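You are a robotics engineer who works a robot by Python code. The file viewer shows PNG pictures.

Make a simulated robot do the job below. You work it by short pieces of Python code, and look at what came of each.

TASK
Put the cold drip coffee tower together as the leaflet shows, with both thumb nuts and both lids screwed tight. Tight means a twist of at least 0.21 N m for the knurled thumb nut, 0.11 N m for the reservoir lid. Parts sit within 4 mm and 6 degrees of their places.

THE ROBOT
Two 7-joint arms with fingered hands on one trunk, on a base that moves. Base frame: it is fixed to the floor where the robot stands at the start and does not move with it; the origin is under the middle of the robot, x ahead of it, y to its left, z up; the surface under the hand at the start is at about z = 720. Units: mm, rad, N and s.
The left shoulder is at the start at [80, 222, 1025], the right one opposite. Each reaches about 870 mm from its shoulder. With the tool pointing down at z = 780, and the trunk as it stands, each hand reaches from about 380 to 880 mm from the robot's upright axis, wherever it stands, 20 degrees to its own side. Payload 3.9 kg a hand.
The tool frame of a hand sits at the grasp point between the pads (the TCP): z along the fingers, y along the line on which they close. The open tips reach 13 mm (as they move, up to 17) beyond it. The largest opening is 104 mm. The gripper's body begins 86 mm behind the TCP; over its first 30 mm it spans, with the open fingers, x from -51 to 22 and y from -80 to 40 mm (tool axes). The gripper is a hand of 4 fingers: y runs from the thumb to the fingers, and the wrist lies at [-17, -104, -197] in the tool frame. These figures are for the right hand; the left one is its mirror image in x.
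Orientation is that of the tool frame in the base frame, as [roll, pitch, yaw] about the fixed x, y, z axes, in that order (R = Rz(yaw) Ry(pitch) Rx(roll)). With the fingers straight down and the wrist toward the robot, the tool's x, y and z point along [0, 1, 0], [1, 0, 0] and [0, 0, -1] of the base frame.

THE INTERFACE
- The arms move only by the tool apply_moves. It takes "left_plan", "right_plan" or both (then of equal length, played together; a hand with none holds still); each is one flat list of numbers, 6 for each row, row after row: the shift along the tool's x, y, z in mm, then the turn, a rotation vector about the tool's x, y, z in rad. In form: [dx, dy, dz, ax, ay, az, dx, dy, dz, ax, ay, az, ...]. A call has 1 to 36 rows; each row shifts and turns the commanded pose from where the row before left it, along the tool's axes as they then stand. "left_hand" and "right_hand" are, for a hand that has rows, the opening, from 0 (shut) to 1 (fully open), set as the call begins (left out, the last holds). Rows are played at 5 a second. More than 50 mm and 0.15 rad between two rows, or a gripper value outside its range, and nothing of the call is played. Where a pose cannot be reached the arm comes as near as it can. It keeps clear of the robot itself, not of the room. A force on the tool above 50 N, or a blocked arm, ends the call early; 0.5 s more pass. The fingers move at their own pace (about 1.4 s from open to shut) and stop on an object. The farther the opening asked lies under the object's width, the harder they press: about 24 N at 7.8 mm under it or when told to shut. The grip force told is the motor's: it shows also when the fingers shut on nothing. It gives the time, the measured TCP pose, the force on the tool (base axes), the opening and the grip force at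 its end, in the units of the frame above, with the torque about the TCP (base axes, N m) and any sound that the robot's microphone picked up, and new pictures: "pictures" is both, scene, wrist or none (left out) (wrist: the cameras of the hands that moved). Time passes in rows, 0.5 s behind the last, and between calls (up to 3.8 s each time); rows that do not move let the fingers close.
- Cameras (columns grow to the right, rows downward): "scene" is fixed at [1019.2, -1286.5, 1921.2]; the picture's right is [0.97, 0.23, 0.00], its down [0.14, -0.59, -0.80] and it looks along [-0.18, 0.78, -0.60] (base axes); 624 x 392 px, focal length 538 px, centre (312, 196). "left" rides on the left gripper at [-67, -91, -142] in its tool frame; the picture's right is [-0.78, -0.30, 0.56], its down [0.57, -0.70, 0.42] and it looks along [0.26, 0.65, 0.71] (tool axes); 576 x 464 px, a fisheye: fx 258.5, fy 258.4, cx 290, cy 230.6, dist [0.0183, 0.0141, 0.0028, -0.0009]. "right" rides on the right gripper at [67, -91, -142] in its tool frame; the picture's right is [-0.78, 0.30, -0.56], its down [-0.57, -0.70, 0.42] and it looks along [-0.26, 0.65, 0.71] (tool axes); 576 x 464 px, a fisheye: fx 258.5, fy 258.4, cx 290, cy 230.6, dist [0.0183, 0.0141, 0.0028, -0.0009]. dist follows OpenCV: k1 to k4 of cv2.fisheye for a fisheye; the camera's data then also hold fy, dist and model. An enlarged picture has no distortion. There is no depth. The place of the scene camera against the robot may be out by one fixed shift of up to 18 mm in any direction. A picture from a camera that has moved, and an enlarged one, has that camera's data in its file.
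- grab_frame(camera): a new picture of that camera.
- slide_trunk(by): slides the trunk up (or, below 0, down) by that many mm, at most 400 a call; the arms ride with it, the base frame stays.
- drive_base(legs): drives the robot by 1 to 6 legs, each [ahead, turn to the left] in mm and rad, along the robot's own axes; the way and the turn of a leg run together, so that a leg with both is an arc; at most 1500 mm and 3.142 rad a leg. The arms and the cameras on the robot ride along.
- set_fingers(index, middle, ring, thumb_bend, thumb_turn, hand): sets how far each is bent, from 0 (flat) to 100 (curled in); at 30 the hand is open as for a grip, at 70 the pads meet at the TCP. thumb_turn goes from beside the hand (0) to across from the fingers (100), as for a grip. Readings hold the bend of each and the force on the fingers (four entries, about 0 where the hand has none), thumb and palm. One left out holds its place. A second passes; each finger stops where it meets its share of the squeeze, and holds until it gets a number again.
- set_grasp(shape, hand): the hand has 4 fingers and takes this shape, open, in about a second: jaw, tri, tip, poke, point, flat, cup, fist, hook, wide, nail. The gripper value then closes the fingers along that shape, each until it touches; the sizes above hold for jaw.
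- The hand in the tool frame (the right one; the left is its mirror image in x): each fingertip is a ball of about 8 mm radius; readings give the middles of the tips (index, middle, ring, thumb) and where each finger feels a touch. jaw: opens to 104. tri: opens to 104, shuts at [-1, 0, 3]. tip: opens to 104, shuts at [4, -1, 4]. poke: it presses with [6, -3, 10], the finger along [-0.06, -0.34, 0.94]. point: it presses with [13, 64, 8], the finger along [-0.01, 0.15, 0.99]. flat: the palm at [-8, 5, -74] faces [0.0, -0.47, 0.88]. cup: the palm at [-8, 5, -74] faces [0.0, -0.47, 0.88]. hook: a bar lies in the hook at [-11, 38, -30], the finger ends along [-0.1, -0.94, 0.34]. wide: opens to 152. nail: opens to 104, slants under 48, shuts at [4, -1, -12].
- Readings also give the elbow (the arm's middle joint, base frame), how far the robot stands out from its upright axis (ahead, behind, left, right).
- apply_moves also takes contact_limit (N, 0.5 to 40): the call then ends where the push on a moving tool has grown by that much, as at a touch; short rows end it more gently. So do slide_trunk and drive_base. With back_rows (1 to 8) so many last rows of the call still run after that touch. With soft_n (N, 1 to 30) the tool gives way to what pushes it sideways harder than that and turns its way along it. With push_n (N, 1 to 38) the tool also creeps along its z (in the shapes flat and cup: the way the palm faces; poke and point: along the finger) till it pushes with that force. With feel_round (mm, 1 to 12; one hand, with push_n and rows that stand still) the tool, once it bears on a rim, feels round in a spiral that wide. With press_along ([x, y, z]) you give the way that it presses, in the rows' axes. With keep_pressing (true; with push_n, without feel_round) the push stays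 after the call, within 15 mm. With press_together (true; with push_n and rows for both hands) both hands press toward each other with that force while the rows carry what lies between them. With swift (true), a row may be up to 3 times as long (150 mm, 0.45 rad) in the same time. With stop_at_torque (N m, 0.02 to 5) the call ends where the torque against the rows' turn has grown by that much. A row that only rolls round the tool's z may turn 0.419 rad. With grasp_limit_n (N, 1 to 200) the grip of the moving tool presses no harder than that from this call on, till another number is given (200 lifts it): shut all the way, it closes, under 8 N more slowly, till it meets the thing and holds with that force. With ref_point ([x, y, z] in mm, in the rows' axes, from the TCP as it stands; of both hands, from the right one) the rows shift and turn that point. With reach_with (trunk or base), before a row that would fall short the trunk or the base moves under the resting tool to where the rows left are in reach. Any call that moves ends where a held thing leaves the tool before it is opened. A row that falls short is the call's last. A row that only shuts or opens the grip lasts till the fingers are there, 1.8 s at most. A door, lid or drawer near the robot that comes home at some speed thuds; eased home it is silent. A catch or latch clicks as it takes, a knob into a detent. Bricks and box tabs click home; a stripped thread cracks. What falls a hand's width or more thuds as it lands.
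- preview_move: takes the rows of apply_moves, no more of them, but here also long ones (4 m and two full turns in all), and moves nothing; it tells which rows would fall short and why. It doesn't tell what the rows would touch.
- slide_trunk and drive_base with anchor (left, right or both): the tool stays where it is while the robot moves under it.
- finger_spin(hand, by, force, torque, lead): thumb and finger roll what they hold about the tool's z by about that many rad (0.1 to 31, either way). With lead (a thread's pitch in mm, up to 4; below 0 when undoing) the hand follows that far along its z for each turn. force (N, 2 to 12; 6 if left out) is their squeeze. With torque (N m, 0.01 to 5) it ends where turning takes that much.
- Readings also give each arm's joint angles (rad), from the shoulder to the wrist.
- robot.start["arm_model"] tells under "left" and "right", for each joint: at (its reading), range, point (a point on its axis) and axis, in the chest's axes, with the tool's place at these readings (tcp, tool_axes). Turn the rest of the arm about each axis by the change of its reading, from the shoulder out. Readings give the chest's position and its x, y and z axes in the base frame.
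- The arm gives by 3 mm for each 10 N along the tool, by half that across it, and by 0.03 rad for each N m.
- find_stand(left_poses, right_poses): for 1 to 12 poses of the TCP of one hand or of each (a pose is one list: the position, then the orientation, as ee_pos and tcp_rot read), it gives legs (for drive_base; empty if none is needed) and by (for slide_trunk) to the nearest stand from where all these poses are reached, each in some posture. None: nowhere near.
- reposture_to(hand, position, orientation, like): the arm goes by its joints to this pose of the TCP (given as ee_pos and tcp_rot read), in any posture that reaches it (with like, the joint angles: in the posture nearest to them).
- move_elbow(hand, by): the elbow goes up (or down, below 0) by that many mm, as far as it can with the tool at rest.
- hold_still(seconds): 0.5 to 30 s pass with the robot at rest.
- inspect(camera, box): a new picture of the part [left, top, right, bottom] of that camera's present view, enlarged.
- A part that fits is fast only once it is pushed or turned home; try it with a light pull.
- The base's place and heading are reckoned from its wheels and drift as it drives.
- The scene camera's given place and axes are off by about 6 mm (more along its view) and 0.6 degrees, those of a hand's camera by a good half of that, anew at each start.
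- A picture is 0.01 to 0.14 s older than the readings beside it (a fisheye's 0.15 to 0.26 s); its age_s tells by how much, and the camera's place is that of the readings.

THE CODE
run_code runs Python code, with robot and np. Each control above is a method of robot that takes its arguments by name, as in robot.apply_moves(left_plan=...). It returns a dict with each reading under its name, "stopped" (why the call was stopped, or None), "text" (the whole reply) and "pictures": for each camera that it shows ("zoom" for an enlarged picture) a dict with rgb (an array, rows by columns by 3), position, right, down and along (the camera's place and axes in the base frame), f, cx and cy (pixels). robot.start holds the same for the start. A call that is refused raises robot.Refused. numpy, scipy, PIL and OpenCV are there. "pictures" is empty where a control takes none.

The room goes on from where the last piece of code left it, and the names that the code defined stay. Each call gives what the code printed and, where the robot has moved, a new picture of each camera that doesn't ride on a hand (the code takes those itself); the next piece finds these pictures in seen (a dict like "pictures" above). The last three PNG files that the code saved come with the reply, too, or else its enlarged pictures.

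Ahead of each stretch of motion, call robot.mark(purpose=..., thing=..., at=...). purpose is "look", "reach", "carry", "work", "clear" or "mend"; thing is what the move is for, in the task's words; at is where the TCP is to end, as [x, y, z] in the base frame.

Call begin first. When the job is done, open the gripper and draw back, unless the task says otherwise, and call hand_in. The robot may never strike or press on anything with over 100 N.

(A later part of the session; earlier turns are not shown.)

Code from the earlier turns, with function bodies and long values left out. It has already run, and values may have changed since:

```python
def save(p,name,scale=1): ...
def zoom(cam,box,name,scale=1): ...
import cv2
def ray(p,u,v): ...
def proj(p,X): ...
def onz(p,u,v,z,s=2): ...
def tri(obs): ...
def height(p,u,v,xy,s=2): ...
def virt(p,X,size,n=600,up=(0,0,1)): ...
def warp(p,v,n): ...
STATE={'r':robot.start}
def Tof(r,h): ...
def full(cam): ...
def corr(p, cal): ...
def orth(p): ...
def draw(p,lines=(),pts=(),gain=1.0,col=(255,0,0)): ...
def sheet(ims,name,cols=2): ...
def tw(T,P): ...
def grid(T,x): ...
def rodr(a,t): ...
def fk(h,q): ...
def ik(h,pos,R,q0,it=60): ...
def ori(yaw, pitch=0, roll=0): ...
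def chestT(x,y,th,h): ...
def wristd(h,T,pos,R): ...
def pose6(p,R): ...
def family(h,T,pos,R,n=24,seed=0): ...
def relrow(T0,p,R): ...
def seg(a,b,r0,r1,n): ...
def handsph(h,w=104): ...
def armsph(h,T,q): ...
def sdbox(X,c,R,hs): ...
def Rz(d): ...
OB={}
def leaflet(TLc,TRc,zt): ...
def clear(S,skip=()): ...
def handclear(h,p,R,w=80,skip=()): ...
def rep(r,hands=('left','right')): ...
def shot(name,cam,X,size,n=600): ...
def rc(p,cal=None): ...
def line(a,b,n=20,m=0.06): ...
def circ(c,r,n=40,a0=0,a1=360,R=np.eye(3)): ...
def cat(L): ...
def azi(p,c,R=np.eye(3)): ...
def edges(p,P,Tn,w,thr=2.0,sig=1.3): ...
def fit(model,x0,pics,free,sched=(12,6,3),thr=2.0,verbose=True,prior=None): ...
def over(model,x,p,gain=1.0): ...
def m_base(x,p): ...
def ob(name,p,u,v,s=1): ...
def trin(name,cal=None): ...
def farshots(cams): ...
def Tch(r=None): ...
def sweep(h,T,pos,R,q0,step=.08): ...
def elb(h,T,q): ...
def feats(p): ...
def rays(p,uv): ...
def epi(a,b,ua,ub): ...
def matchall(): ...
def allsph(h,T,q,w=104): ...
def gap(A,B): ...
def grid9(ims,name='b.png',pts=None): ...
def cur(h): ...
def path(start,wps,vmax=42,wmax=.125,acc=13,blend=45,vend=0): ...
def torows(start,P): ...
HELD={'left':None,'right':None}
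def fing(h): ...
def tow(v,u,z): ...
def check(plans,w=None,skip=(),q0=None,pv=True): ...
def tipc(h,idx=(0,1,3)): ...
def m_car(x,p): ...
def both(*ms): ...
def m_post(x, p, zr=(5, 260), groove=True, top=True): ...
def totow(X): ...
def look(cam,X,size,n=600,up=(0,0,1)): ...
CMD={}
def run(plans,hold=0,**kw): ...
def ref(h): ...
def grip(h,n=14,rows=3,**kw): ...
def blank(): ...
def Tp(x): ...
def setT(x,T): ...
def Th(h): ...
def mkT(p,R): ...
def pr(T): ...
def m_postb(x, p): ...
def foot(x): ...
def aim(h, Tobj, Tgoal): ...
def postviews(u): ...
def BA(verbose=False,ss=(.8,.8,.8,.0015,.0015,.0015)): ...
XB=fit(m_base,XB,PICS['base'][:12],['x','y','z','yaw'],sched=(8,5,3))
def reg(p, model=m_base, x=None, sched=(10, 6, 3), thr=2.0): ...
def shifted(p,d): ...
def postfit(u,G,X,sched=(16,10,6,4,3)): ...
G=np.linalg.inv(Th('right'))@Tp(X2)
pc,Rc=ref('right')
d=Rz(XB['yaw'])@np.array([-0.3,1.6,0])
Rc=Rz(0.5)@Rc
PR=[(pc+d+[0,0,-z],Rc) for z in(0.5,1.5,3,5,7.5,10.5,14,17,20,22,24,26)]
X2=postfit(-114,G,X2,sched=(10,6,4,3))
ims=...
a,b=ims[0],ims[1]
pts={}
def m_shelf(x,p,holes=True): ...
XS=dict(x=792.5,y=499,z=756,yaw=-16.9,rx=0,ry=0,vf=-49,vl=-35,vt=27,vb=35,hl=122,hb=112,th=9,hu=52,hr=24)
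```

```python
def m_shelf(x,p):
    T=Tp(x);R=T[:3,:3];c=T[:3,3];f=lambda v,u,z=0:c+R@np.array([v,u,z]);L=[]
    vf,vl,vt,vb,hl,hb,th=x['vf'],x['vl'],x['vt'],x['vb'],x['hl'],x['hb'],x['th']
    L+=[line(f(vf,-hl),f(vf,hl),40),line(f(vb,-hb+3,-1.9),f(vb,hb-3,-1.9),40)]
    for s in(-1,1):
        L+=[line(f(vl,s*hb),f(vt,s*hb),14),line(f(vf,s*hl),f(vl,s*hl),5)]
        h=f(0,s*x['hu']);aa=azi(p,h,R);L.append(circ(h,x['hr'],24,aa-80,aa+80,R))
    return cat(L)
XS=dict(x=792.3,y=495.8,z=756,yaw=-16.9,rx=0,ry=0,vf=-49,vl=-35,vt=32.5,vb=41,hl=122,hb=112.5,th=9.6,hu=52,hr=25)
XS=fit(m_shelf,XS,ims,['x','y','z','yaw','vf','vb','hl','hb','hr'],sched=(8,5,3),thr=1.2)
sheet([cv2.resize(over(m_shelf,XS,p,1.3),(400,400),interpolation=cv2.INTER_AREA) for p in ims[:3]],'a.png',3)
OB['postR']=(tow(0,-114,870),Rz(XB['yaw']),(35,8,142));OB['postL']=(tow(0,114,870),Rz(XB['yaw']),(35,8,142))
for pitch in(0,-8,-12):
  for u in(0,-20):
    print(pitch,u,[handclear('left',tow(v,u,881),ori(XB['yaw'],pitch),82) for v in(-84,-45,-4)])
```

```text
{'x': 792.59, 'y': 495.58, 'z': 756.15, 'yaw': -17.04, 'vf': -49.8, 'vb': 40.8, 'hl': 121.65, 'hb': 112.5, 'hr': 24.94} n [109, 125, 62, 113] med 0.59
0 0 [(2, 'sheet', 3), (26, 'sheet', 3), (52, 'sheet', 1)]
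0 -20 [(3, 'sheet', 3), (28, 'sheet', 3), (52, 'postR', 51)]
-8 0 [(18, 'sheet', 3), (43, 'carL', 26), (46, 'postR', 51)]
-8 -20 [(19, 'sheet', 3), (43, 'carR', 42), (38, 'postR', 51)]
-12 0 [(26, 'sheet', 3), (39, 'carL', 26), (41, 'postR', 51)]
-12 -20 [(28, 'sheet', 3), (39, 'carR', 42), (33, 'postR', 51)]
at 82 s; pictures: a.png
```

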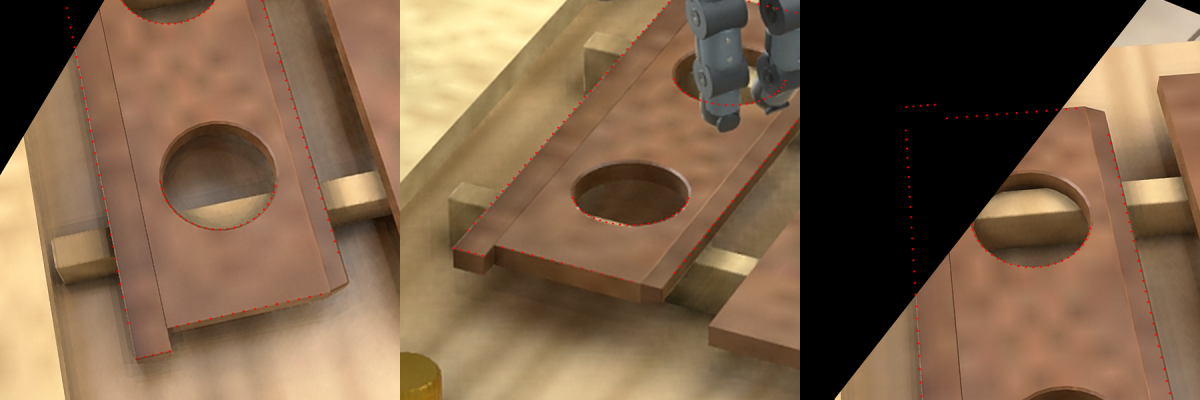

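```python
HELD['right']=None
XT=dict(x=0,y=0)
OB['topb']=(Tp(XS)[:3,3]+Rz(XS['yaw'])@[69.3+42,0,-5],Rz(XS['yaw']),(42,128,5))
OB['shelf']=(Tp(XS)[:3,3]+Rz(XS['yaw'])@[-4.5,0,-5],Rz(XS['yaw']),(45,120,5))
OB['rack']=((607,553,749),Rz(-17),(76,185,30))
for k,c in dict(n1=(641,421),n2=(661,488)).items(): OB[k]=((*c,818),np.eye(3),(8,8,39))
for k,c in dict(res1=(547,435),res2=(572,515)).items(): OB[k]=((*c,810),np.eye(3),(28,28,31))
Rs=ori(XS['yaw'],-5.5)
gs=Tp(XS)[:3,3]+Rz(XS['yaw'])@[-4.5-2.0,0,-6.8]-Rs@[0,0,3]
print(gs,tw(mkT(gs,Rs),[[-11,57,3],[11,58,4],[35,58,0],[0,-58,1.5]]))
PL=path(ref('left'),[(gs+[0,0,110],Rs,40),(gs+[0,0,32],)],vmax=36,acc=10)
p0,R0_=ref('right')
PR=[(p0,R0_)]*2+path((p0,R0_),[(p0+[0,0,72],None,22),((600,-345,1040),ori(70)),((520,-390,945),ori(55))],vmax=36,acc=10)
PL=[PL[0]]*0+[ref('left')]*(len(PR)-len(PL))+PL
q=check({'left':PL,'right':PR},w={'left':100,'right':50},pv=False)
PL2=path(PL[-1],[(gs,)])
pre=tow(-84,0,885);Ri=ori(XB['yaw'],-5.5)
PL3=path(PL2[-1],[(gs+[0,0,80],),((770,330,1035),Ri,80),(tow(-92,0,1040),None,40),(tow(-88,0,930),),(pre,),(tow(-4.5,0,885),)])
check({'left':PL2+PL3},w={'left':84},q0={'left':q['left']},skip=('shelf','topb'))
```

```text
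[786.65 497.4  752.33] [[837.4  470.34 743.88]
 [844.7  491.12 742.79]
 [852.1  513.95 746.77]
 [731.31 514.36 756.4 ]]
rows 15 {('left', 'hand'): (14, 'shelf', 42, 'row 15'), ('left', 'arm'): (102, 'n2', 15, 'row 15'), ('right', 'hand'): (10, 'postR', 46, 'row 1'), ('right', 'arm'): (138, 'postR', 15, 'row 1')} between arms 321
   left end q [ 1.14  1.64 -2.08  1.63  1.64 -0.04  0.21] elbow [ 488.  517. 1263.] limit margin 0.48
   right end q [ 0.75  1.82 -1.02  1.96  2.36 -0.88 -1.22] elbow [ 161. -429. 1291.] limit margin 0.50
rows 33 {('left', 'hand'): (8, 'sheet', 50, 'row 27'), ('left', 'arm'): (63, 'sheet', 15, 'row 30'), ('left', 'ik'): (0, 'row 19')} between arms 40
   left end q [ 1.68  0.39 -1.92  1.64  1.06 -1.08  2.01] elbow [ 611.  176. 1262.] limit margin 0.03
at 82 s; pictures: none, as the robot has not moved
```

```python
Gs=np.linalg.inv(mkT(gs,Rs))@Tp(XS)
def shelfsph(Gs): return [list(tw(Gs,[v,u,-5])[0])+[5] for v,us in((-45,np.linspace(-117,117,25)),(36,np.linspace(-108,108,25))) for u in us]+[list(tw(Gs,[v,u,-5])[0])+[5] for v in np.linspace(-35,30,8) for u in(-108,108)]
def shelfpose(v,u,z,dyaw=0,G=None): return pr(mkT(tow(v,u,z),Rz(XB['yaw']+dyaw))@np.linalg.inv(Gs if G is None else G))
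def shelfpath(start,G=None):
    return path(start,[(start[0]+[0,0,85],),((775,335,1045),ori(-14,-5.5),80),shelfpose(-80,-32,1050,-8,G)+(35,),shelfpose(-86,-32,945,-8,G)+(20,),shelfpose(-83,0,888,0,G)],vmax=40,acc=9)
T=Tch();f=sweep('left',T,*cur('left'),STATE['r']['left_joint angles'])
qc=np.array(STATE['r']['left_joint angles']);i0=int(np.argmin([np.abs(q-qc).sum() for q in f]))
print([(i-i0,int(elb('left',T,q)[2])) for i,q in enumerate(f)][::5])
qRp=q['right']
for dz in(-80,-130,-180):
    qq=min([x for x in f if x[2]>qc[2]][:30],key=lambda x:abs(elb('left',T,x)[2]-(STATE['r']['left_elbow'][2]+dz)));print(dz,qq)
    q1=check({'left':PL+PL2},w={'left':100},q0={'left':qq},skip=('shelf','topb'))
    HELD['left']=shelfsph(Gs)
    P3=shelfpath(PL2[-1]);check({'left':P3,'right':[PR[-1]]*len(P3)},w={'left':84,'right':50},q0={'left':q1['left'],'right':qRp},skip=('shelf','topb'));HELD['left']=None
```

```text
[(-14, 1347), (-9, 1328), (-4, 1311), (1, 1297), (6, 1284), (11, 1271), (16, 1254), (21, 1228), (26, 1185), (31, 1126), (36, 1065), (41, 1014), (46, 980), (51, 964), (56, 967), (61, 984), (66, 1012), (71, 1047), (76, 1088), (81, 1132), (86, 1181)]
-80 [ 0.28  1.59 -0.53  1.92  1.66 -0.68 -0.24]
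rows 19 {('left', 'hand'): (41, 'n2', 51, 'row 19'), ('left', 'arm'): (73, 'n2', 15, 'row 19')} between arms 327
   left end q [ 0.05  1.47 -0.72  1.54  1.38 -0.34  0.13] elbow [ 429.  545. 1170.] limit margin 0.59
rows 31 {('left', 'hand'): (13, 'sheet', 3, 'row 31'), ('left', 'arm'): (79, 'n2', 15, 'row 1'), ('left', 'held'): (6, 'postL', 49, 'row 30'), ('right', 'hand'): (118, 'postR', 22, 'row 1'), ('right', 'arm'): (263, 'postR', 15, 'row 1'), ('left', 'ik'): (0, 'row 31')} between arms 124
   left end q [-1.12  2.54  1.09  2.19  0.93 -1.1   2.43] elbow [ 529.  401. 1363.] limit margin 0.03
   right end q [ 0.75  1.82 -1.02  1.96  2.36 -0.88 -1.22] elbow [ 161. -429. 1291.] limit margin 0.50
-130 [ 0.11  1.43 -0.27  1.91  1.53 -0.83 -0.23]
rows 19 {('left', 'hand'): (41, 'n2', 51, 'row 19'), ('left', 'arm'): (73, 'n2', 15, 'row 19')} between arms 327
   left end q [-0.13  1.3  -0.38  1.52  1.27 -0.52  0.03] elbow [ 402.  544. 1129.] limit margin 0.60
rows 31 {('left', 'hand'): (13, 'sheet', 3, 'row 31'), ('left', 'arm'): (79, 'n2', 15, 'row 1'), ('left', 'held'): (6, 'postL', 49, 'row 30'), ('right', 'hand'): (118, 'postR', 22, 'row 1'), ('right', 'arm'): (263, 'postR', 15, 'row 1'), ('left', 'ik'): (0, 'row 31')} between arms 124
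   left end q [-1.12  2.54  1.09  2.19  0.93 -1.1   2.43] elbow [ 529.  401. 1363.] limit margin 0.03
   right end q [ 0.75  1.82 -1.02  1.96  2.36 -0.88 -1.22] elbow [ 161. -429. 1291.] limit margin 0.50
-180 [ 0.06  1.3  -0.15  1.9   1.43 -0.95 -0.25]
rows 19 {('left', 'hand'): (41, 'n2', 51, 'row 19'), ('left', 'arm'): (73, 'n2', 15, 'row 19')} between arms 327
   left end q [-0.18  1.15 -0.19  1.51  1.18 -0.65 -0.05] elbow [ 385.  534. 1094.] limit margin 0.61
rows 31 {('left', 'hand'): (13, 'sheet', 3, 'row 31'), ('left', 'arm'): (79, 'n2', 15, 'row 1'), ('left', 'held'): (6, 'postL', 49, 'row 30'), ('right', 'hand'): (118, 'postR', 22, 'row 1'), ('right', 'arm'): (263, 'postR', 15, 'row 1'), ('left', 'ik'): (0, 'row 31')} between arms 124
   left end q [-1.12  2.54  1.09  2.19  0.93 -1.1   2.43] elbow [ 529.  401. 1363.] limit margin 0.03
   right end q [ 0.75  1.82 -1.02  1.96  2.36 -0.88 -1.22] elbow [ 161. -429. 1291.] limit margin 0.50
at 82 s; pictures: none, as the robot has not moved
```

```python
def traj(h,P,q0,every=3):
    T=Tch();Ti=np.linalg.inv(T);q=np.array(q0)
    for i,(p,R) in enumerate(P):
        q,e=ik(h,tw(Ti,p)[0],Ti[:3,:3]@R,q,30)
        if i%every==0 or i==len(P)-1: print('   ',i,p.round(),q,int(elb(h,T,q)[2]),'FAIL' if e>3e-3 else '')
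    return q
def shelfpath(start,G=None):
    return path(start,[(start[0]+[0,0,70],),((830,330,900),ori(-17,-5.5),80),((760,150,1050),ori(-17,-5.5),80),shelfpose(-80,-32,1050,-8,G)+(35,),shelfpose(-86,-32,945,-8,G)+(20,),shelfpose(-83,0,888,0,G)],vmax=42,acc=10)
for dz in(-130,-180):
    qq=min([x for x in f if x[2]>qc[2]][:30],key=lambda x:abs(elb('left',T,x)[2]-(STATE['r']['left_elbow'][2]+dz)));print(dz,qq)
    q1=traj('left',PL+PL2,qq,6)
    HELD['left']=shelfsph(Gs)
    P3=shelfpath(PL2[-1]);traj('left',P3,q1);check({'left':P3,'right':[PR[-1]]*len(P3)},w={'left':84,'right':50},q0={'left':q1,'right':qRp},skip=('shelf','topb'));HELD['left']=None
```

```text
-130 [ 0.11  1.43 -0.27  1.91  1.53 -0.83 -0.23]
    0 [815. 300. 930.] [ 0.12  1.43 -0.27  1.91  1.53 -0.83 -0.23] 1175 
    6 [804. 378. 903.] [-0.13  1.54 -0.17  1.88  1.52 -0.69 -0.1 ] 1202 
    12 [787. 497. 801.] [-0.22  1.43 -0.29  1.64  1.33 -0.54  0.08] 1166 
    18 [787. 497. 752.] [-0.13  1.3  -0.38  1.52  1.27 -0.52  0.03] 1128 
    0 [787. 497. 760.] [-0.14  1.32 -0.37  1.54  1.28 -0.52  0.04] 1133 
    3 [793. 475. 831.] [-0.23  1.48 -0.25  1.73  1.29 -0.57  0.2 ] 1183 
    6 [818. 367. 884.] [-0.    1.43 -0.33  1.9   1.06 -0.81  0.51] 1169 
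    9 [805. 267. 953.] [ 0.2   1.39 -0.37  2.1   0.97 -1.08  0.74] 1164 
    12 [ 769.  174. 1025.] [ 0.48  1.29 -0.46  2.26  0.97 -1.39  0.94] 1159 
    15 [ 723.   63. 1049.] [ 0.79  1.02 -0.71  2.3   0.86 -1.66  1.19] 1138 
    18 [ 674.  -50. 1048.] [ 1.02  0.69 -0.94  2.17  0.76 -1.81  1.4 ] 1130 
    21 [ 626. -163. 1043.] [ 1.2   0.35 -1.08  1.91  0.73 -1.85  1.55] 1141 
    24 [ 614. -176.  939.] [ 1.1   0.3  -1.28  1.82  0.57 -1.69  1.64] 1102 
    27 [ 620. -151.  889.] [ 1.01  0.33 -1.35  1.81  0.49 -1.67  1.75] 1080 
    28 [ 620. -148.  884.] [ 1.    0.34 -1.35  1.8   0.48 -1.67  1.76] 1078 
rows 29 {('left', 'hand'): (13, 'sheet', 50, 'row 24'), ('left', 'arm'): (57, 'sheet', 5, 'row 28'), ('left', 'held'): (6, 'postL', 49, 'row 28'), ('right', 'hand'): (118, 'postR', 22, 'row 1'), ('right', 'arm'): (263, 'postR', 15, 'row 1')} between arms 124
   left end q [ 1.    0.34 -1.35  1.8   0.48 -1.67  1.76] elbow [ 580.  227. 1079.] limit margin 0.15
   right end q [ 0.75  1.82 -1.02  1.96  2.36 -0.88 -1.22] elbow [ 161. -429. 1291.] limit margin 0.50
-180 [ 0.06  1.3  -0.15  1.9   1.43 -0.95 -0.25]
    0 [815. 300. 930.] [ 0.07  1.3  -0.15  1.9   1.44 -0.95 -0.25] 1139 
    6 [804. 378. 903.] [-0.16  1.35 -0.03  1.88  1.39 -0.86 -0.13] 1153 
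    12 [787. 497. 801.] [-0.26  1.24 -0.09  1.63  1.22 -0.7   0.01] 1122 
    18 [787. 497. 752.] [-0.18  1.15 -0.19  1.51  1.18 -0.65 -0.05] 1094 
    0 [787. 497. 760.] [-0.19  1.17 -0.18  1.53  1.19 -0.66 -0.04] 1098 
    3 [793. 475. 831.] [-0.27  1.29 -0.06  1.72  1.19 -0.75  0.11] 1134 
    6 [818. 367. 884.] [-0.05  1.27 -0.18  1.89  1.   -0.94  0.42] 1127 
    9 [805. 267. 953.] [ 0.15  1.25 -0.26  2.09  0.92 -1.19  0.67] 1127 
    12 [ 769.  174. 1025.] [ 0.43  1.19 -0.38  2.25  0.91 -1.47  0.89] 1129 
    15 [ 723.   63. 1049.] [ 0.74  0.96 -0.65  2.29  0.82 -1.71  1.14] 1118 
    18 [ 674.  -50. 1048.] [ 0.98  0.64 -0.9   2.17  0.72 -1.85  1.36] 1114 
    21 [ 626. -163. 1043.] [ 1.16  0.31 -1.05  1.9   0.68 -1.88  1.52] 1127 
    24 [ 614. -176.  939.] [ 1.05  0.28 -1.25  1.81  0.53 -1.71  1.6 ] 1090 
    27 [ 620. -151.  889.] [ 0.96  0.31 -1.31  1.8   0.45 -1.69  1.71] 1068 
    28 [ 620. -148.  884.] [ 0.96  0.32 -1.32  1.8   0.44 -1.69  1.72] 1066 
rows 29 {('left', 'hand'): (13, 'sheet', 50, 'row 24'), ('left', 'arm'): (52, 'sheet', 5, 'row 29'), ('left', 'held'): (6, 'postL', 49, 'row 28'), ('right', 'hand'): (118, 'postR', 22, 'row 1'), ('right', 'arm'): (263, 'postR', 15, 'row 1')} between arms 124
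   left end q [ 0.96  0.32 -1.32  1.8   0.44 -1.69  1.72] elbow [ 572.  227. 1067.] limit margin 0.12
   right end q [ 0.75  1.82 -1.02  1.96  2.36 -0.88 -1.22] elbow [ 161. -429. 1291.] limit margin 0.50
at 82 s; pictures: none, as the robot has not moved
```

```python
robot.mark(purpose='reach',thing='shelf',at=[float(x) for x in gs])
r=robot.set_grasp(shape='jaw',hand='left');STATE['r']=r
r=rep(robot.move_elbow(hand='left',by=-125),('left',));CMD.pop('left',None)
PL=path(ref('left'),[(gs+[0,0,110],Rs,40),(gs+[0,0,30],)],vmax=36,acc=10)
p0,R0_=ref('right')
PR=[(p0,R0_)]*2+path((p0,R0_),[(p0+[0,0,72],None,22),((600,-345,1040),ori(70)),((520,-390,945),ori(55))],vmax=36,acc=10)
PL=[ref('left')]*(len(PR)-len(PL))+PL
r=run({'left':PL,'right':PR},left_hand=0.96,right_hand=0.5,hold=1);fing('left')
tp=tw(Th('left'),r['left_fingertips'])
ims=[look('left',Tp(XS)[:3,3],190),look('scene',Tp(XS)[:3,3]+[0,0,15],170)]
XSl=fit(m_shelf,XS,ims[:1],['x','y','yaw'],sched=(10,5,3),thr=1.2)
print('tips in shelf frame',tw(np.linalg.inv(Tp(XSl)),tp))
sheet([draw(dict(rc(p),rgb=over(m_shelf,XS,p,1.3)),pts=tp.tolist()) for p in ims],'a.png')
save(full('right'),'b.png',1.5)
```

```text
t 85.0 stopped None
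  left [813.2, 300.5, 926.9] yaw/pitch/roll -50.0 0.1 -0.1 F [0.0, -0.1, 0.0] M [0.04, 0.01, -0.01] w 93.9 gf 0.0 
    q [0.117, 1.417, -0.272, 1.902, 1.517, -0.84, -0.232] elbow [441.5, 537.9, 1171.8]
t 89.7 stopped None
  left [786.9, 498.3, 781.2] yaw/pitch/roll -17.0 -5.6 0.0 F [-0.6, 0.4, 0.0] M [0.0, -0.04, -0.02] w 99.9 gf 0.0 
    q [-0.173, 1.335, -0.304, 1.581, 1.281, -0.565, 0.049] elbow [394.6, 551.6, 1142.8]
  right [520.8, -389.8, 941.8] yaw/pitch/roll 55.0 0.2 0.0 F [-0.2, 0.6, -0.4] M [0.0, 0.01, 0.01] w 50.3 gf 0.0 
    q [0.691, 1.805, -0.967, 1.953, 2.353, -0.883, -1.222] elbow [161.0, -430.1, 1287.3]
   miss [ 0.25  0.9  -1.13] [0.04 0.14 0.03]
   miss [ 0.8  0.2 -3.2] [ 0.17 -0.12 -0.04]
left tips [[-11.8, 57.2, 2.7], [10.7, 57.4, 3.9], [34.8, 58.2, 0.3], [-0.4, -58.2, 2.0]] ff [0.0, 0.0, 0.0, 0.0, 0.0, 0.0] bend [32.0, 32.0, 32.0, 31.0, 98.0] jaw
{'x': 793.54, 'y': 495.62, 'yaw': -16.4} n [93] med 1.1
tips in shelf frame [[ 49.4  -11.71  16.74]
 [ 49.72  10.79  15.52]
 [ 51.13  34.88  19.03]
 [-65.24   0.91  28.79]]
at 90 s; pictures: scene, a.png, b.png
```

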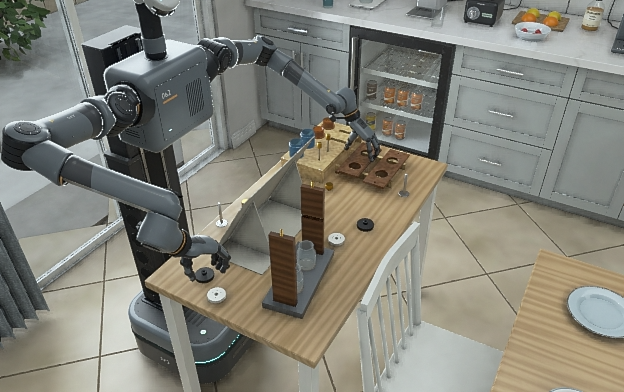

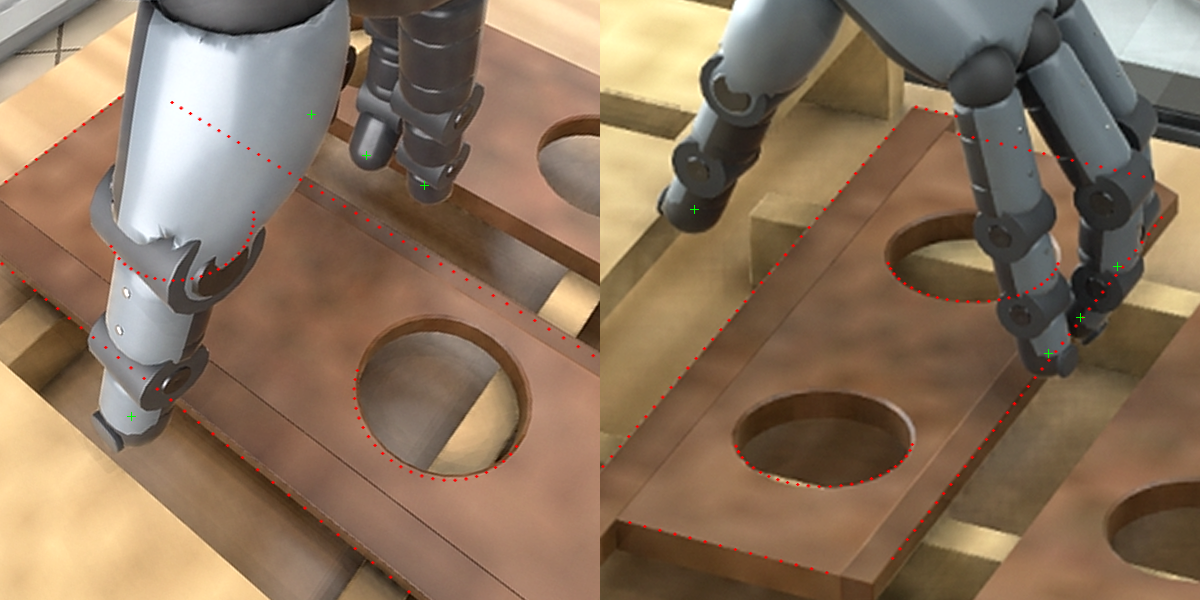

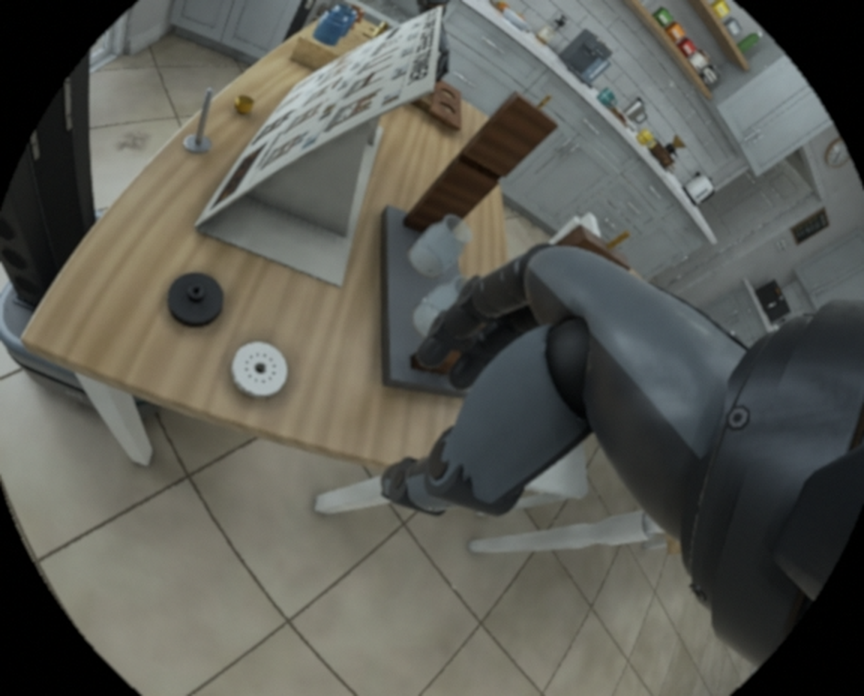

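```python
pc,Rc=ref('left');d=Rz(XS['yaw'])@np.array([3.0,0,0])
PL=[(pc+d*k+[0,0,-z],Rc) for k,z in((.7,0),(1,1),(1,4),(1,9),(1,14),(1,19),(1,24),(1,28),(1,29.5))]
r=run({'left':PL},left_hand=0.925,contact_limit=4);fing('left')
tp=tw(Th('left'),r['left_fingertips'])
ims=[look('left',Tp(XS)[:3,3],190),look('scene',Tp(XS)[:3,3]+[0,0,5],150)]
XSl=fit(m_shelf,XS,ims[:1],['x','y','yaw'],sched=(10,5,3),thr=1.2)
print('tips in shelf frame',tw(np.linalg.inv(Tp(XSl)),tp))
sheet([draw(dict(rc(p),rgb=over(m_shelf,XS,p,1.3)),pts=tp.tolist()) for p in ims],'a.png')
```

```text
t 91.9 stopped None
  left [790.4, 497.6, 755.1] yaw/pitch/roll -17.0 -5.6 0.1 F [-0.9, 0.2, 0.1] M [0.03, -0.01, 0.0] w 94.8 gf 0.0 
    q [-0.113, 1.26, -0.356, 1.499, 1.258, -0.553, 0.003] elbow [399.4, 539.9, 1121.0]
   miss [0.88 1.08 2.27] [0.1  0.13 0.03]
left tips [[-11.9, 55.2, 4.5], [11.3, 55.5, 3.9], [34.6, 56.0, -0.2], [0.4, -55.7, 2.4]] ff [0.1, 0.0, 0.0, 0.0, 0.0, 0.1] bend [33.0, 33.0, 33.0, 33.0, 98.0] jaw
{'x': 792.33, 'y': 494.59, 'yaw': -16.31} n [92] med 1.15
tips in shelf frame [[ 51.65 -10.2  -10.97]
 [ 52.29  12.99 -10.38]
 [ 53.47  36.27  -6.32]
 [-58.35   3.42   2.05]]
at 92 s; pictures: scene, a.png
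```

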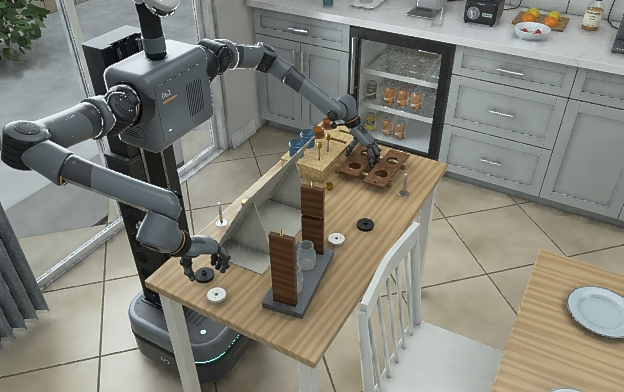

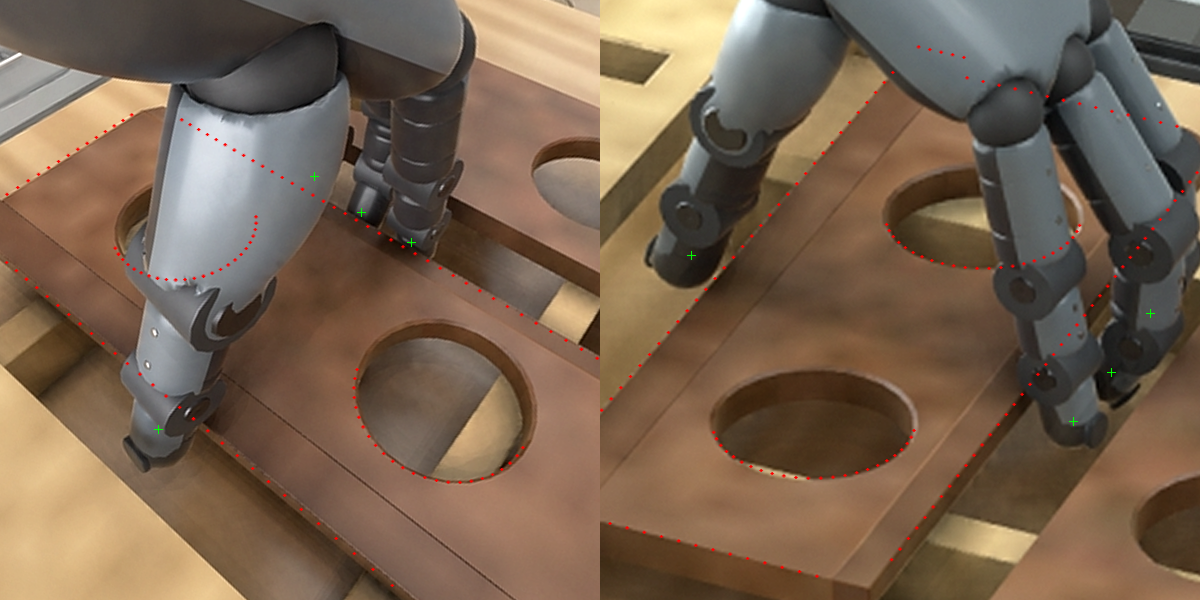

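```python
pc,Rc=ref('left');d=Rz(XS['yaw'])@np.array([-0.7,0,0])
r=run({'left':[(pc+d+[0,0,-z],Rc) for z in(2,4,4.6)]},contact_limit=4)
r=grip('left',20,5)
tp=tw(Th('left'),r['left_fingertips'])
def m_shelf6(x,p): return m_shelf(x,p)
ims=[look('left',Tp(XS)[:3,3],230),look('scene',tw(Tp(XS),[0,-60,0])[0],150),look('scene',tw(Tp(XS),[0,60,0])[0],150)]
XSl=fit(m_shelf,XS,ims,['x','y','z','yaw','rx','ry'],sched=(10,5,3),thr=1.2)
print('tips in shelf frame',tw(np.linalg.inv(Tp(XSl)),tp))
sheet([cv2.resize(draw(dict(rc(p),rgb=over(m_shelf,XSl,p,1.3)),pts=tp.tolist()),(400,400),interpolation=cv2.INTER_AREA) for p in ims],'a.png',3)
```

```text
t 92.8 stopped None
  left [789.6, 496.3, 749.0] yaw/pitch/roll -17.0 -5.5 0.1 F [0.9, 0.0, 0.6] M [-0.05, -0.04, 0.01] w 95.2 gf 0.0 
    q [-0.108, 1.248, -0.363, 1.489, 1.253, -0.548, -0.002] elbow [399.5, 538.3, 1119.9]
   miss [ 0.75 -0.43  0.77] [0.06 0.02 0.03]
   {'left_touch': [[-12.1, 43.9, -7.8], None, None, [-1.2, -47.2, -0.5]]}
t 94.3 stopped None
  left [789.2, 496.5, 749.1] yaw/pitch/roll -17.1 -5.8 0.0 F [-1.0, 0.2, 0.9] M [-0.09, 0.09, 0.02] w 87.0 gf 19.7 
    q [-0.106, 1.25, -0.363, 1.489, 1.257, -0.552, -0.003] elbow [399.5, 538.3, 1119.9]
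   miss [ 0.35 -0.23  0.87] [ 0.08  0.25 -0.08]
   {'left_mean force': [0.11, 0.02, 0.3], 'left_touch': [[-11.8, 44.3, -9.1], [10.4, 43.6, -2.6], [34.4, 44.3, -1.1], [-0.4, -46.5, -1.6]]}
left tips [[-11.4, 54.1, 4.0], [10.6, 47.4, 4.6], [34.3, 50.5, 0.1], [-0.5, -53.3, 2.9]] ff [12.8, 6.1, 3.0, 0.0, 21.4, 0.1] bend [34.0, 40.0, 38.0, 37.0, 99.0] jaw
{'x': 791.69, 'y': 495.32, 'z': 756.6, 'yaw': -17.07, 'rx': -0.6, 'ry': -1.03} n [116, 115, 90] med 0.69
tips in shelf frame [[ 50.49 -11.01 -17.52]
 [ 43.79  11.   -17.31]
 [ 47.4   34.69 -13.12]
 [-56.1   -0.04  -4.38]]
at 94 s; pictures: scene, a.png
```

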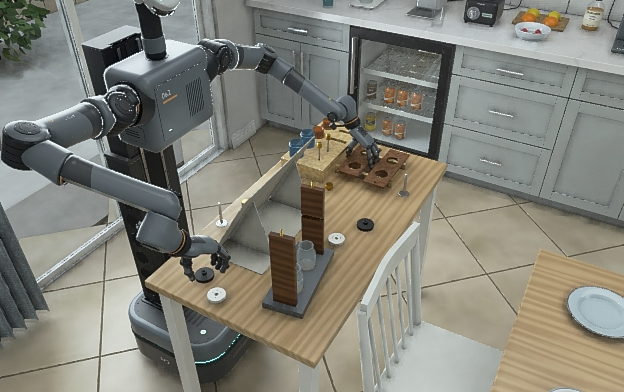

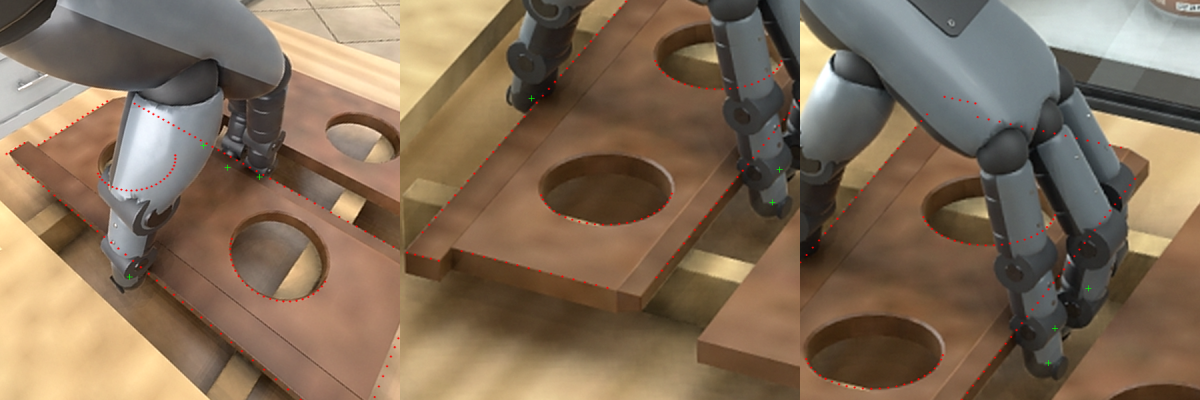

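```python
ims=[look('right',[548,-152,985],100),look('scene',[548,-152,985],100),look('right',tow(0,114,935),170),look('scene',tow(0,114,935),170),look('scene',tow(0,-114,935),170),look('scene',[659,250,985],100)]
def m_postg(x,p):
    T=Tp(x);R=T[:3,:3];c=T[:3,3];f=lambda a,b,z:c+R@np.array([a,b,z]);w,t=x['w']/2,x['t']/2;cl=R.T@(p['P0']-c);sa=np.sign(cl[0]);L=[m_post(x,p,zr=(5,245))]
    if cl[1]<0: L+=[line(f(-w,-t,-x['g0']),f(w,-t,-x['g0']),14),line(f(-w,-t,-x['g1']),f(w,-t,-x['g1']),14)]
    return cat(L)
XPL=dict(x=tow(0,114,0)[0],y=tow(0,114,0)[1],z=992,yaw=XB['yaw'],rx=0,ry=0,w=69.7,t=15.4,g0=103.8,g1=113.6)
XPR=dict(XPL,x=tow(0,-114,0)[0],y=tow(0,-114,0)[1],yaw=XB['yaw']+180)
bs=look('scene',tow(0,-80,742),200);DS=reg(bs);br=look('right',tow(0,40,742),230);dr=reg(br);print(DS,dr)
y=fit(m_postg,XPL,[shifted(ims[2],dr),shifted(ims[3],DS)],['x','y','z','g0','g1'],sched=(6,4,3),thr=1.2);print(totow(Tp(y)[:3,3]))
y2=fit(m_postg,XPL,[shifted(ims[3],DS)],['x','z'],sched=(6,4,3),thr=1.2);print(totow(Tp(y2)[:3,3]))
y3=fit(m_postg,XPR,[shifted(ims[4],DS)],['x','z'],sched=(6,4,3),thr=1.2);print(totow(Tp(y3)[:3,3]))
sheet([cv2.resize(i,(400,400),interpolation=cv2.INTER_AREA) for i in [ims[0]['rgb'],ims[1]['rgb'],over(m_postg,y,shifted(ims[2],dr),1.4),over(m_postg,y,shifted(ims[3],DS),1.4),over(m_postg,y3,shifted(ims[4],DS),1.4),ims[5]['rgb']]],'a.png',3)
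```

```text
[ 0.55 -0.6   0.  ] [ 0.19 -0.18  0.  ]
{'x': 723.67, 'y': -47.75, 'z': 993.38, 'g0': 103.34, 'g1': 114.39} n [133, 143] med 0.63
[ -0.35 113.63 993.38]
{'x': 723.65, 'z': 992.36} n [143] med 0.39
[ -0.4  113.94 992.36]
{'x': 693.46, 'z': 992.25} n [119] med 0.38
[   0.24 -113.97  992.25]
at 94 s; pictures: a.png
```

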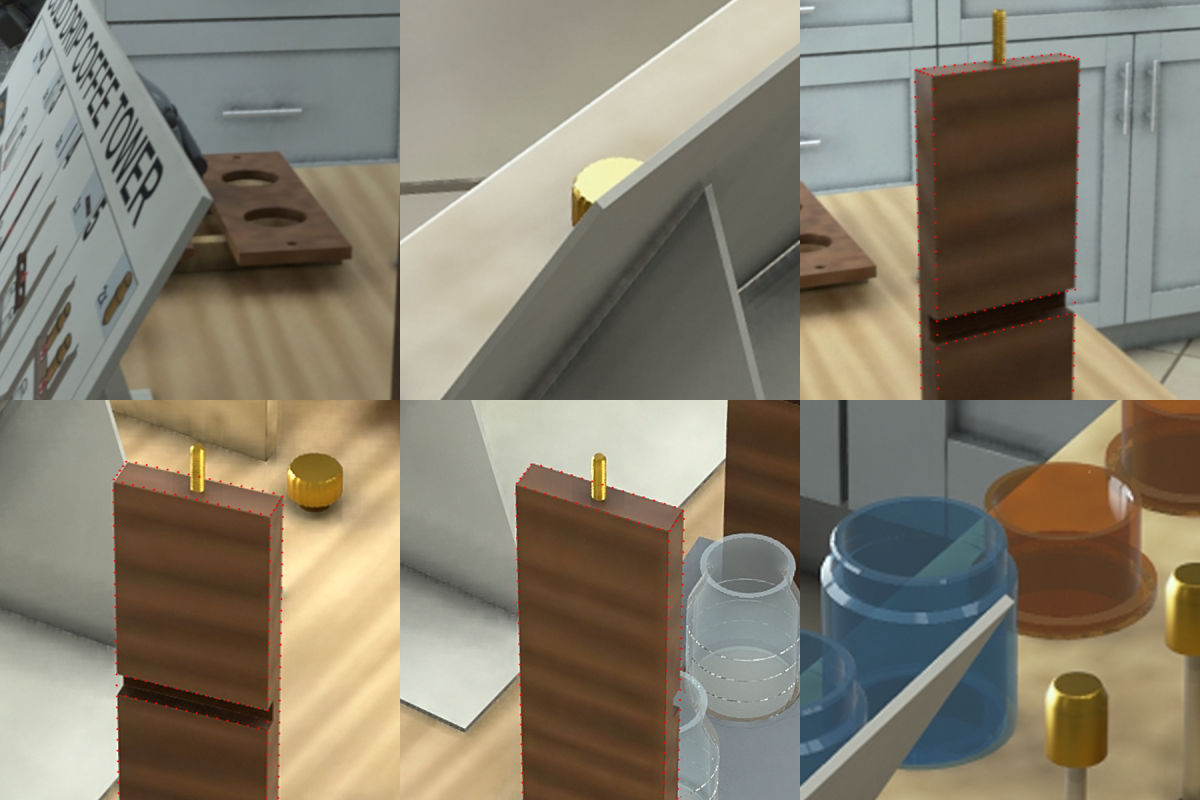

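```python
s=2/3
TRc,e=tri([(shifted(ims[0],dr),206,195,s),(shifted(ims[1],DS),199,204,s)]);print(TRc,e)
TLc=onz(ims[5],207,195,TRc[2],s);print(TLc,np.linalg.norm(TLc-TRc))
leaflet(TLc+[1,0,-1],TRc+[1,0,-1],721)
Gs=np.linalg.inv(Th('left'))@Tp(XSl)
HELD['left']=shelfsph(Gs)
def shelfpath(start,G=None):
    return path(start,[(start[0]+[0,0,70],None,25),((830,330,900),ori(-17,-5.5),80),((760,150,1052),ori(-17,-5.5),80),shelfpose(-82,-42,1052,-8,G)+(35,),shelfpose(-86,-42,945,-8,G)+(20,),shelfpose(-83,0,888.5,0,G)],vmax=40,acc=8)
P3=shelfpath(ref('left'));
check({'left':P3},w={'left':88},skip=('shelf','topb'));check({'left':P3[:-4]},w={'left':88},skip=('shelf','topb'),pv=False);traj('left',P3,STATE['r']['left_joint angles'],4);blank()
```

```text
[ 549.17 -154.8   986.19] [0.7, 0.7]
[660.78 250.61 986.19] 420.4925545174388
rows 32 {('left', 'hand'): (12, 'sheet', 3, 'row 32'), ('left', 'arm'): (57, 'sheet', 13, 'row 32'), ('left', 'held'): (6, 'postL', 49, 'row 31')} between arms 119
   left end q [ 0.99  0.33 -1.34  1.77  0.49 -1.65  1.73] elbow [ 574.  228. 1078.] limit margin 0.16
   every row is in reach
rows 28 {('left', 'hand'): (16, 'sheet', 50, 'row 26'), ('left', 'arm'): (69, 'sheet', 5, 'row 28'), ('left', 'held'): (16, 'postR', 31, 'row 25')} between arms 119
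   left end q [ 1.07  0.28 -1.29  1.75  0.55 -1.66  1.64] elbow [ 580.  205. 1096.] limit margin 0.16
    0 [789. 497. 754.] [-0.12  1.26 -0.36  1.5   1.25 -0.55  0.01] 1122 
    4 [797. 462. 835.] [-0.19  1.43 -0.24  1.73  1.22 -0.63  0.23] 1171 
    8 [820. 327. 907.] [ 0.09  1.36 -0.34  1.95  0.99 -0.94  0.58] 1155 
    12 [ 783.  210. 1001.] [ 0.35  1.31 -0.4   2.2   0.95 -1.29  0.85] 1157 
    16 [ 730.   77. 1050.] [ 0.75  1.03 -0.67  2.28  0.87 -1.64  1.14] 1138 
    20 [ 670.  -67. 1047.] [ 1.04  0.62 -0.95  2.12  0.75 -1.82  1.4 ] 1129 
    24 [ 618. -190. 1010.] [ 1.19  0.26 -1.15  1.79  0.68 -1.79  1.56] 1131 
    28 [ 620. -165.  904.] [ 1.04  0.3  -1.31  1.76  0.52 -1.66  1.68] 1088 
    31 [ 624. -148.  881.] [ 0.99  0.33 -1.34  1.77  0.49 -1.65  1.73] 1078
at 94 s; pictures: scene, n.png
```

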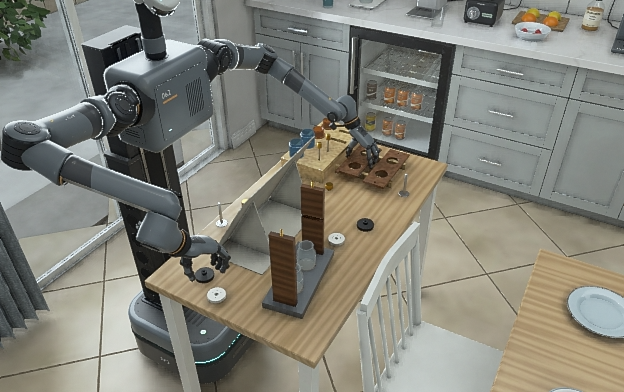

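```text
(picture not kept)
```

```python
st=ref('left');ph=shelfpose(-82,-42,1040,-8)
robot.mark(purpose='carry',thing='shelf',at=[float(x) for x in shelfpose(0,0,888.5)[0]])
P3=path(st,[(st[0]+[0,0,70],None,25),((830,330,900),ori(-17,-5.5),80),((760,150,1052),ori(-17,-5.5),80),(shelfpose(-75,-35,1052,-8)[0],ph[1],15),ph],vmax=40,acc=8)
r=run({'left':P3},hold=1);fing('left')
def shelffit(X,G,sched=(14,8,5,3),name='a.png'):
    X=setT(X,Th('left')@G);T=Tp(X)
    ims=[look('left',tw(T,[0,-70,0])[0],150),look('left',tw(T,[0,70,0])[0],170),shifted(look('scene',tw(T,[0,-70,0])[0],150),DS),shifted(look('scene',tw(T,[0,70,0])[0],150),DS),look('right',tw(T,[0,-70,0])[0],150),look('right',tw(T,[0,70,0])[0],150)]
    X=fit(m_shelf,X,ims,['x','y','z','yaw','rx','ry'],sched=sched,thr=1.2)
    T=Tp(X);print('centre',totow(T[:3,3]),'lead corners',[totow(c) for c in tw(T,[[32.5,-112.5,0],[32.5,112.5,0]])],'lip',totow(tw(T,[-49.8,0,0])[0]))
    sheet([cv2.resize(over(m_shelf,X,p,1.3),(400,400),interpolation=cv2.INTER_AREA) for p in ims],name,3)
    return X
XS2=shelffit(XSl,Gs)
```

```text
t 99.0 stopped stopped in row 21 (left hand): the held thing left the tool; the commanded pose is now the measured one
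  left [698.2, -11.8, 1047.2] yaw/pitch/roll -16.4 -5.9 -0.2 F [0.2, 1.0, -0.5] M [-0.09, -0.02, -0.03] w 43.4 gf 0.0 
    q [0.935, 0.768, -0.852, 2.19, 0.771, -1.778, 1.3] elbow [591.9, 348.0, 1127.7]
   {'heard': 'thud', 'stopped in row 21 (left hand)': 'the held thing left the tool; the commanded pose is now the measured one'}
left tips [[-11.5, 44.1, 4.9], [11.4, 28.3, 4.2], [33.4, 36.6, 0.0], [0.0, -20.0, 3.5]] ff [0.0, 0.0, 0.0, 0.1, 0.1, 0.1] bend [42.0, 54.0, 48.0, 62.0, 100.0] jaw
{'x': 701.04, 'y': -10.77, 'z': 1053.94, 'yaw': -16.68, 'rx': -0.15, 'ry': 1.63} n [25, 41, 29, 37, 89, 84] med 1.3
centre [ -27.76  147.21 1053.94] lead corners [array([ -13.07,   31.03, 1054.14]), array([  21.75,  253.32, 1052.75])] lip [ -76.96  154.92 1054.69]
at 100 s; pictures: scene, a.png
```

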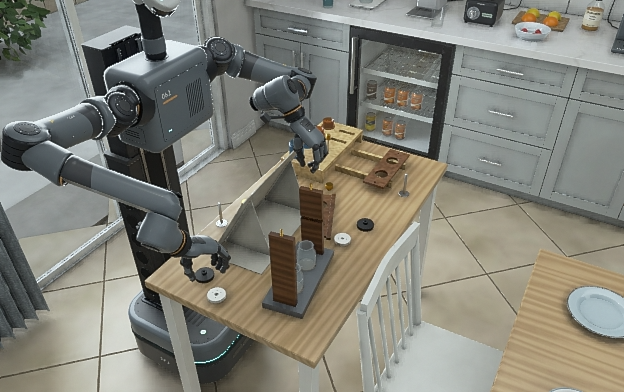

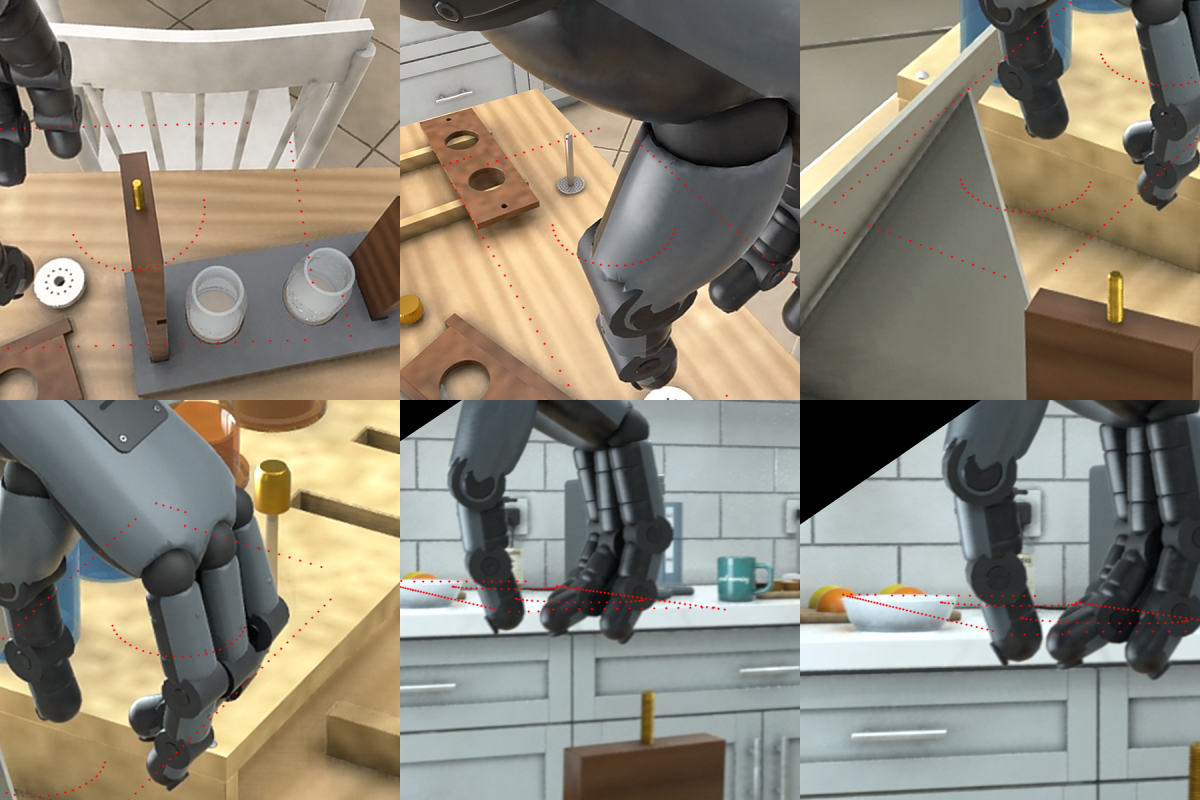

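```python
HELD['left']=None
save(full('left'),'a.png',1.5)
ims=[look('scene',[740,130,730],330),look('left',[730,130,730],330),look('right',[740,130,730],330),look('scene',[708,-160,860],400)]
sheet([draw(p,gain=1.2) for p in ims],'b.png')
```

```text
at 101 s; pictures: a.png, b.png
```

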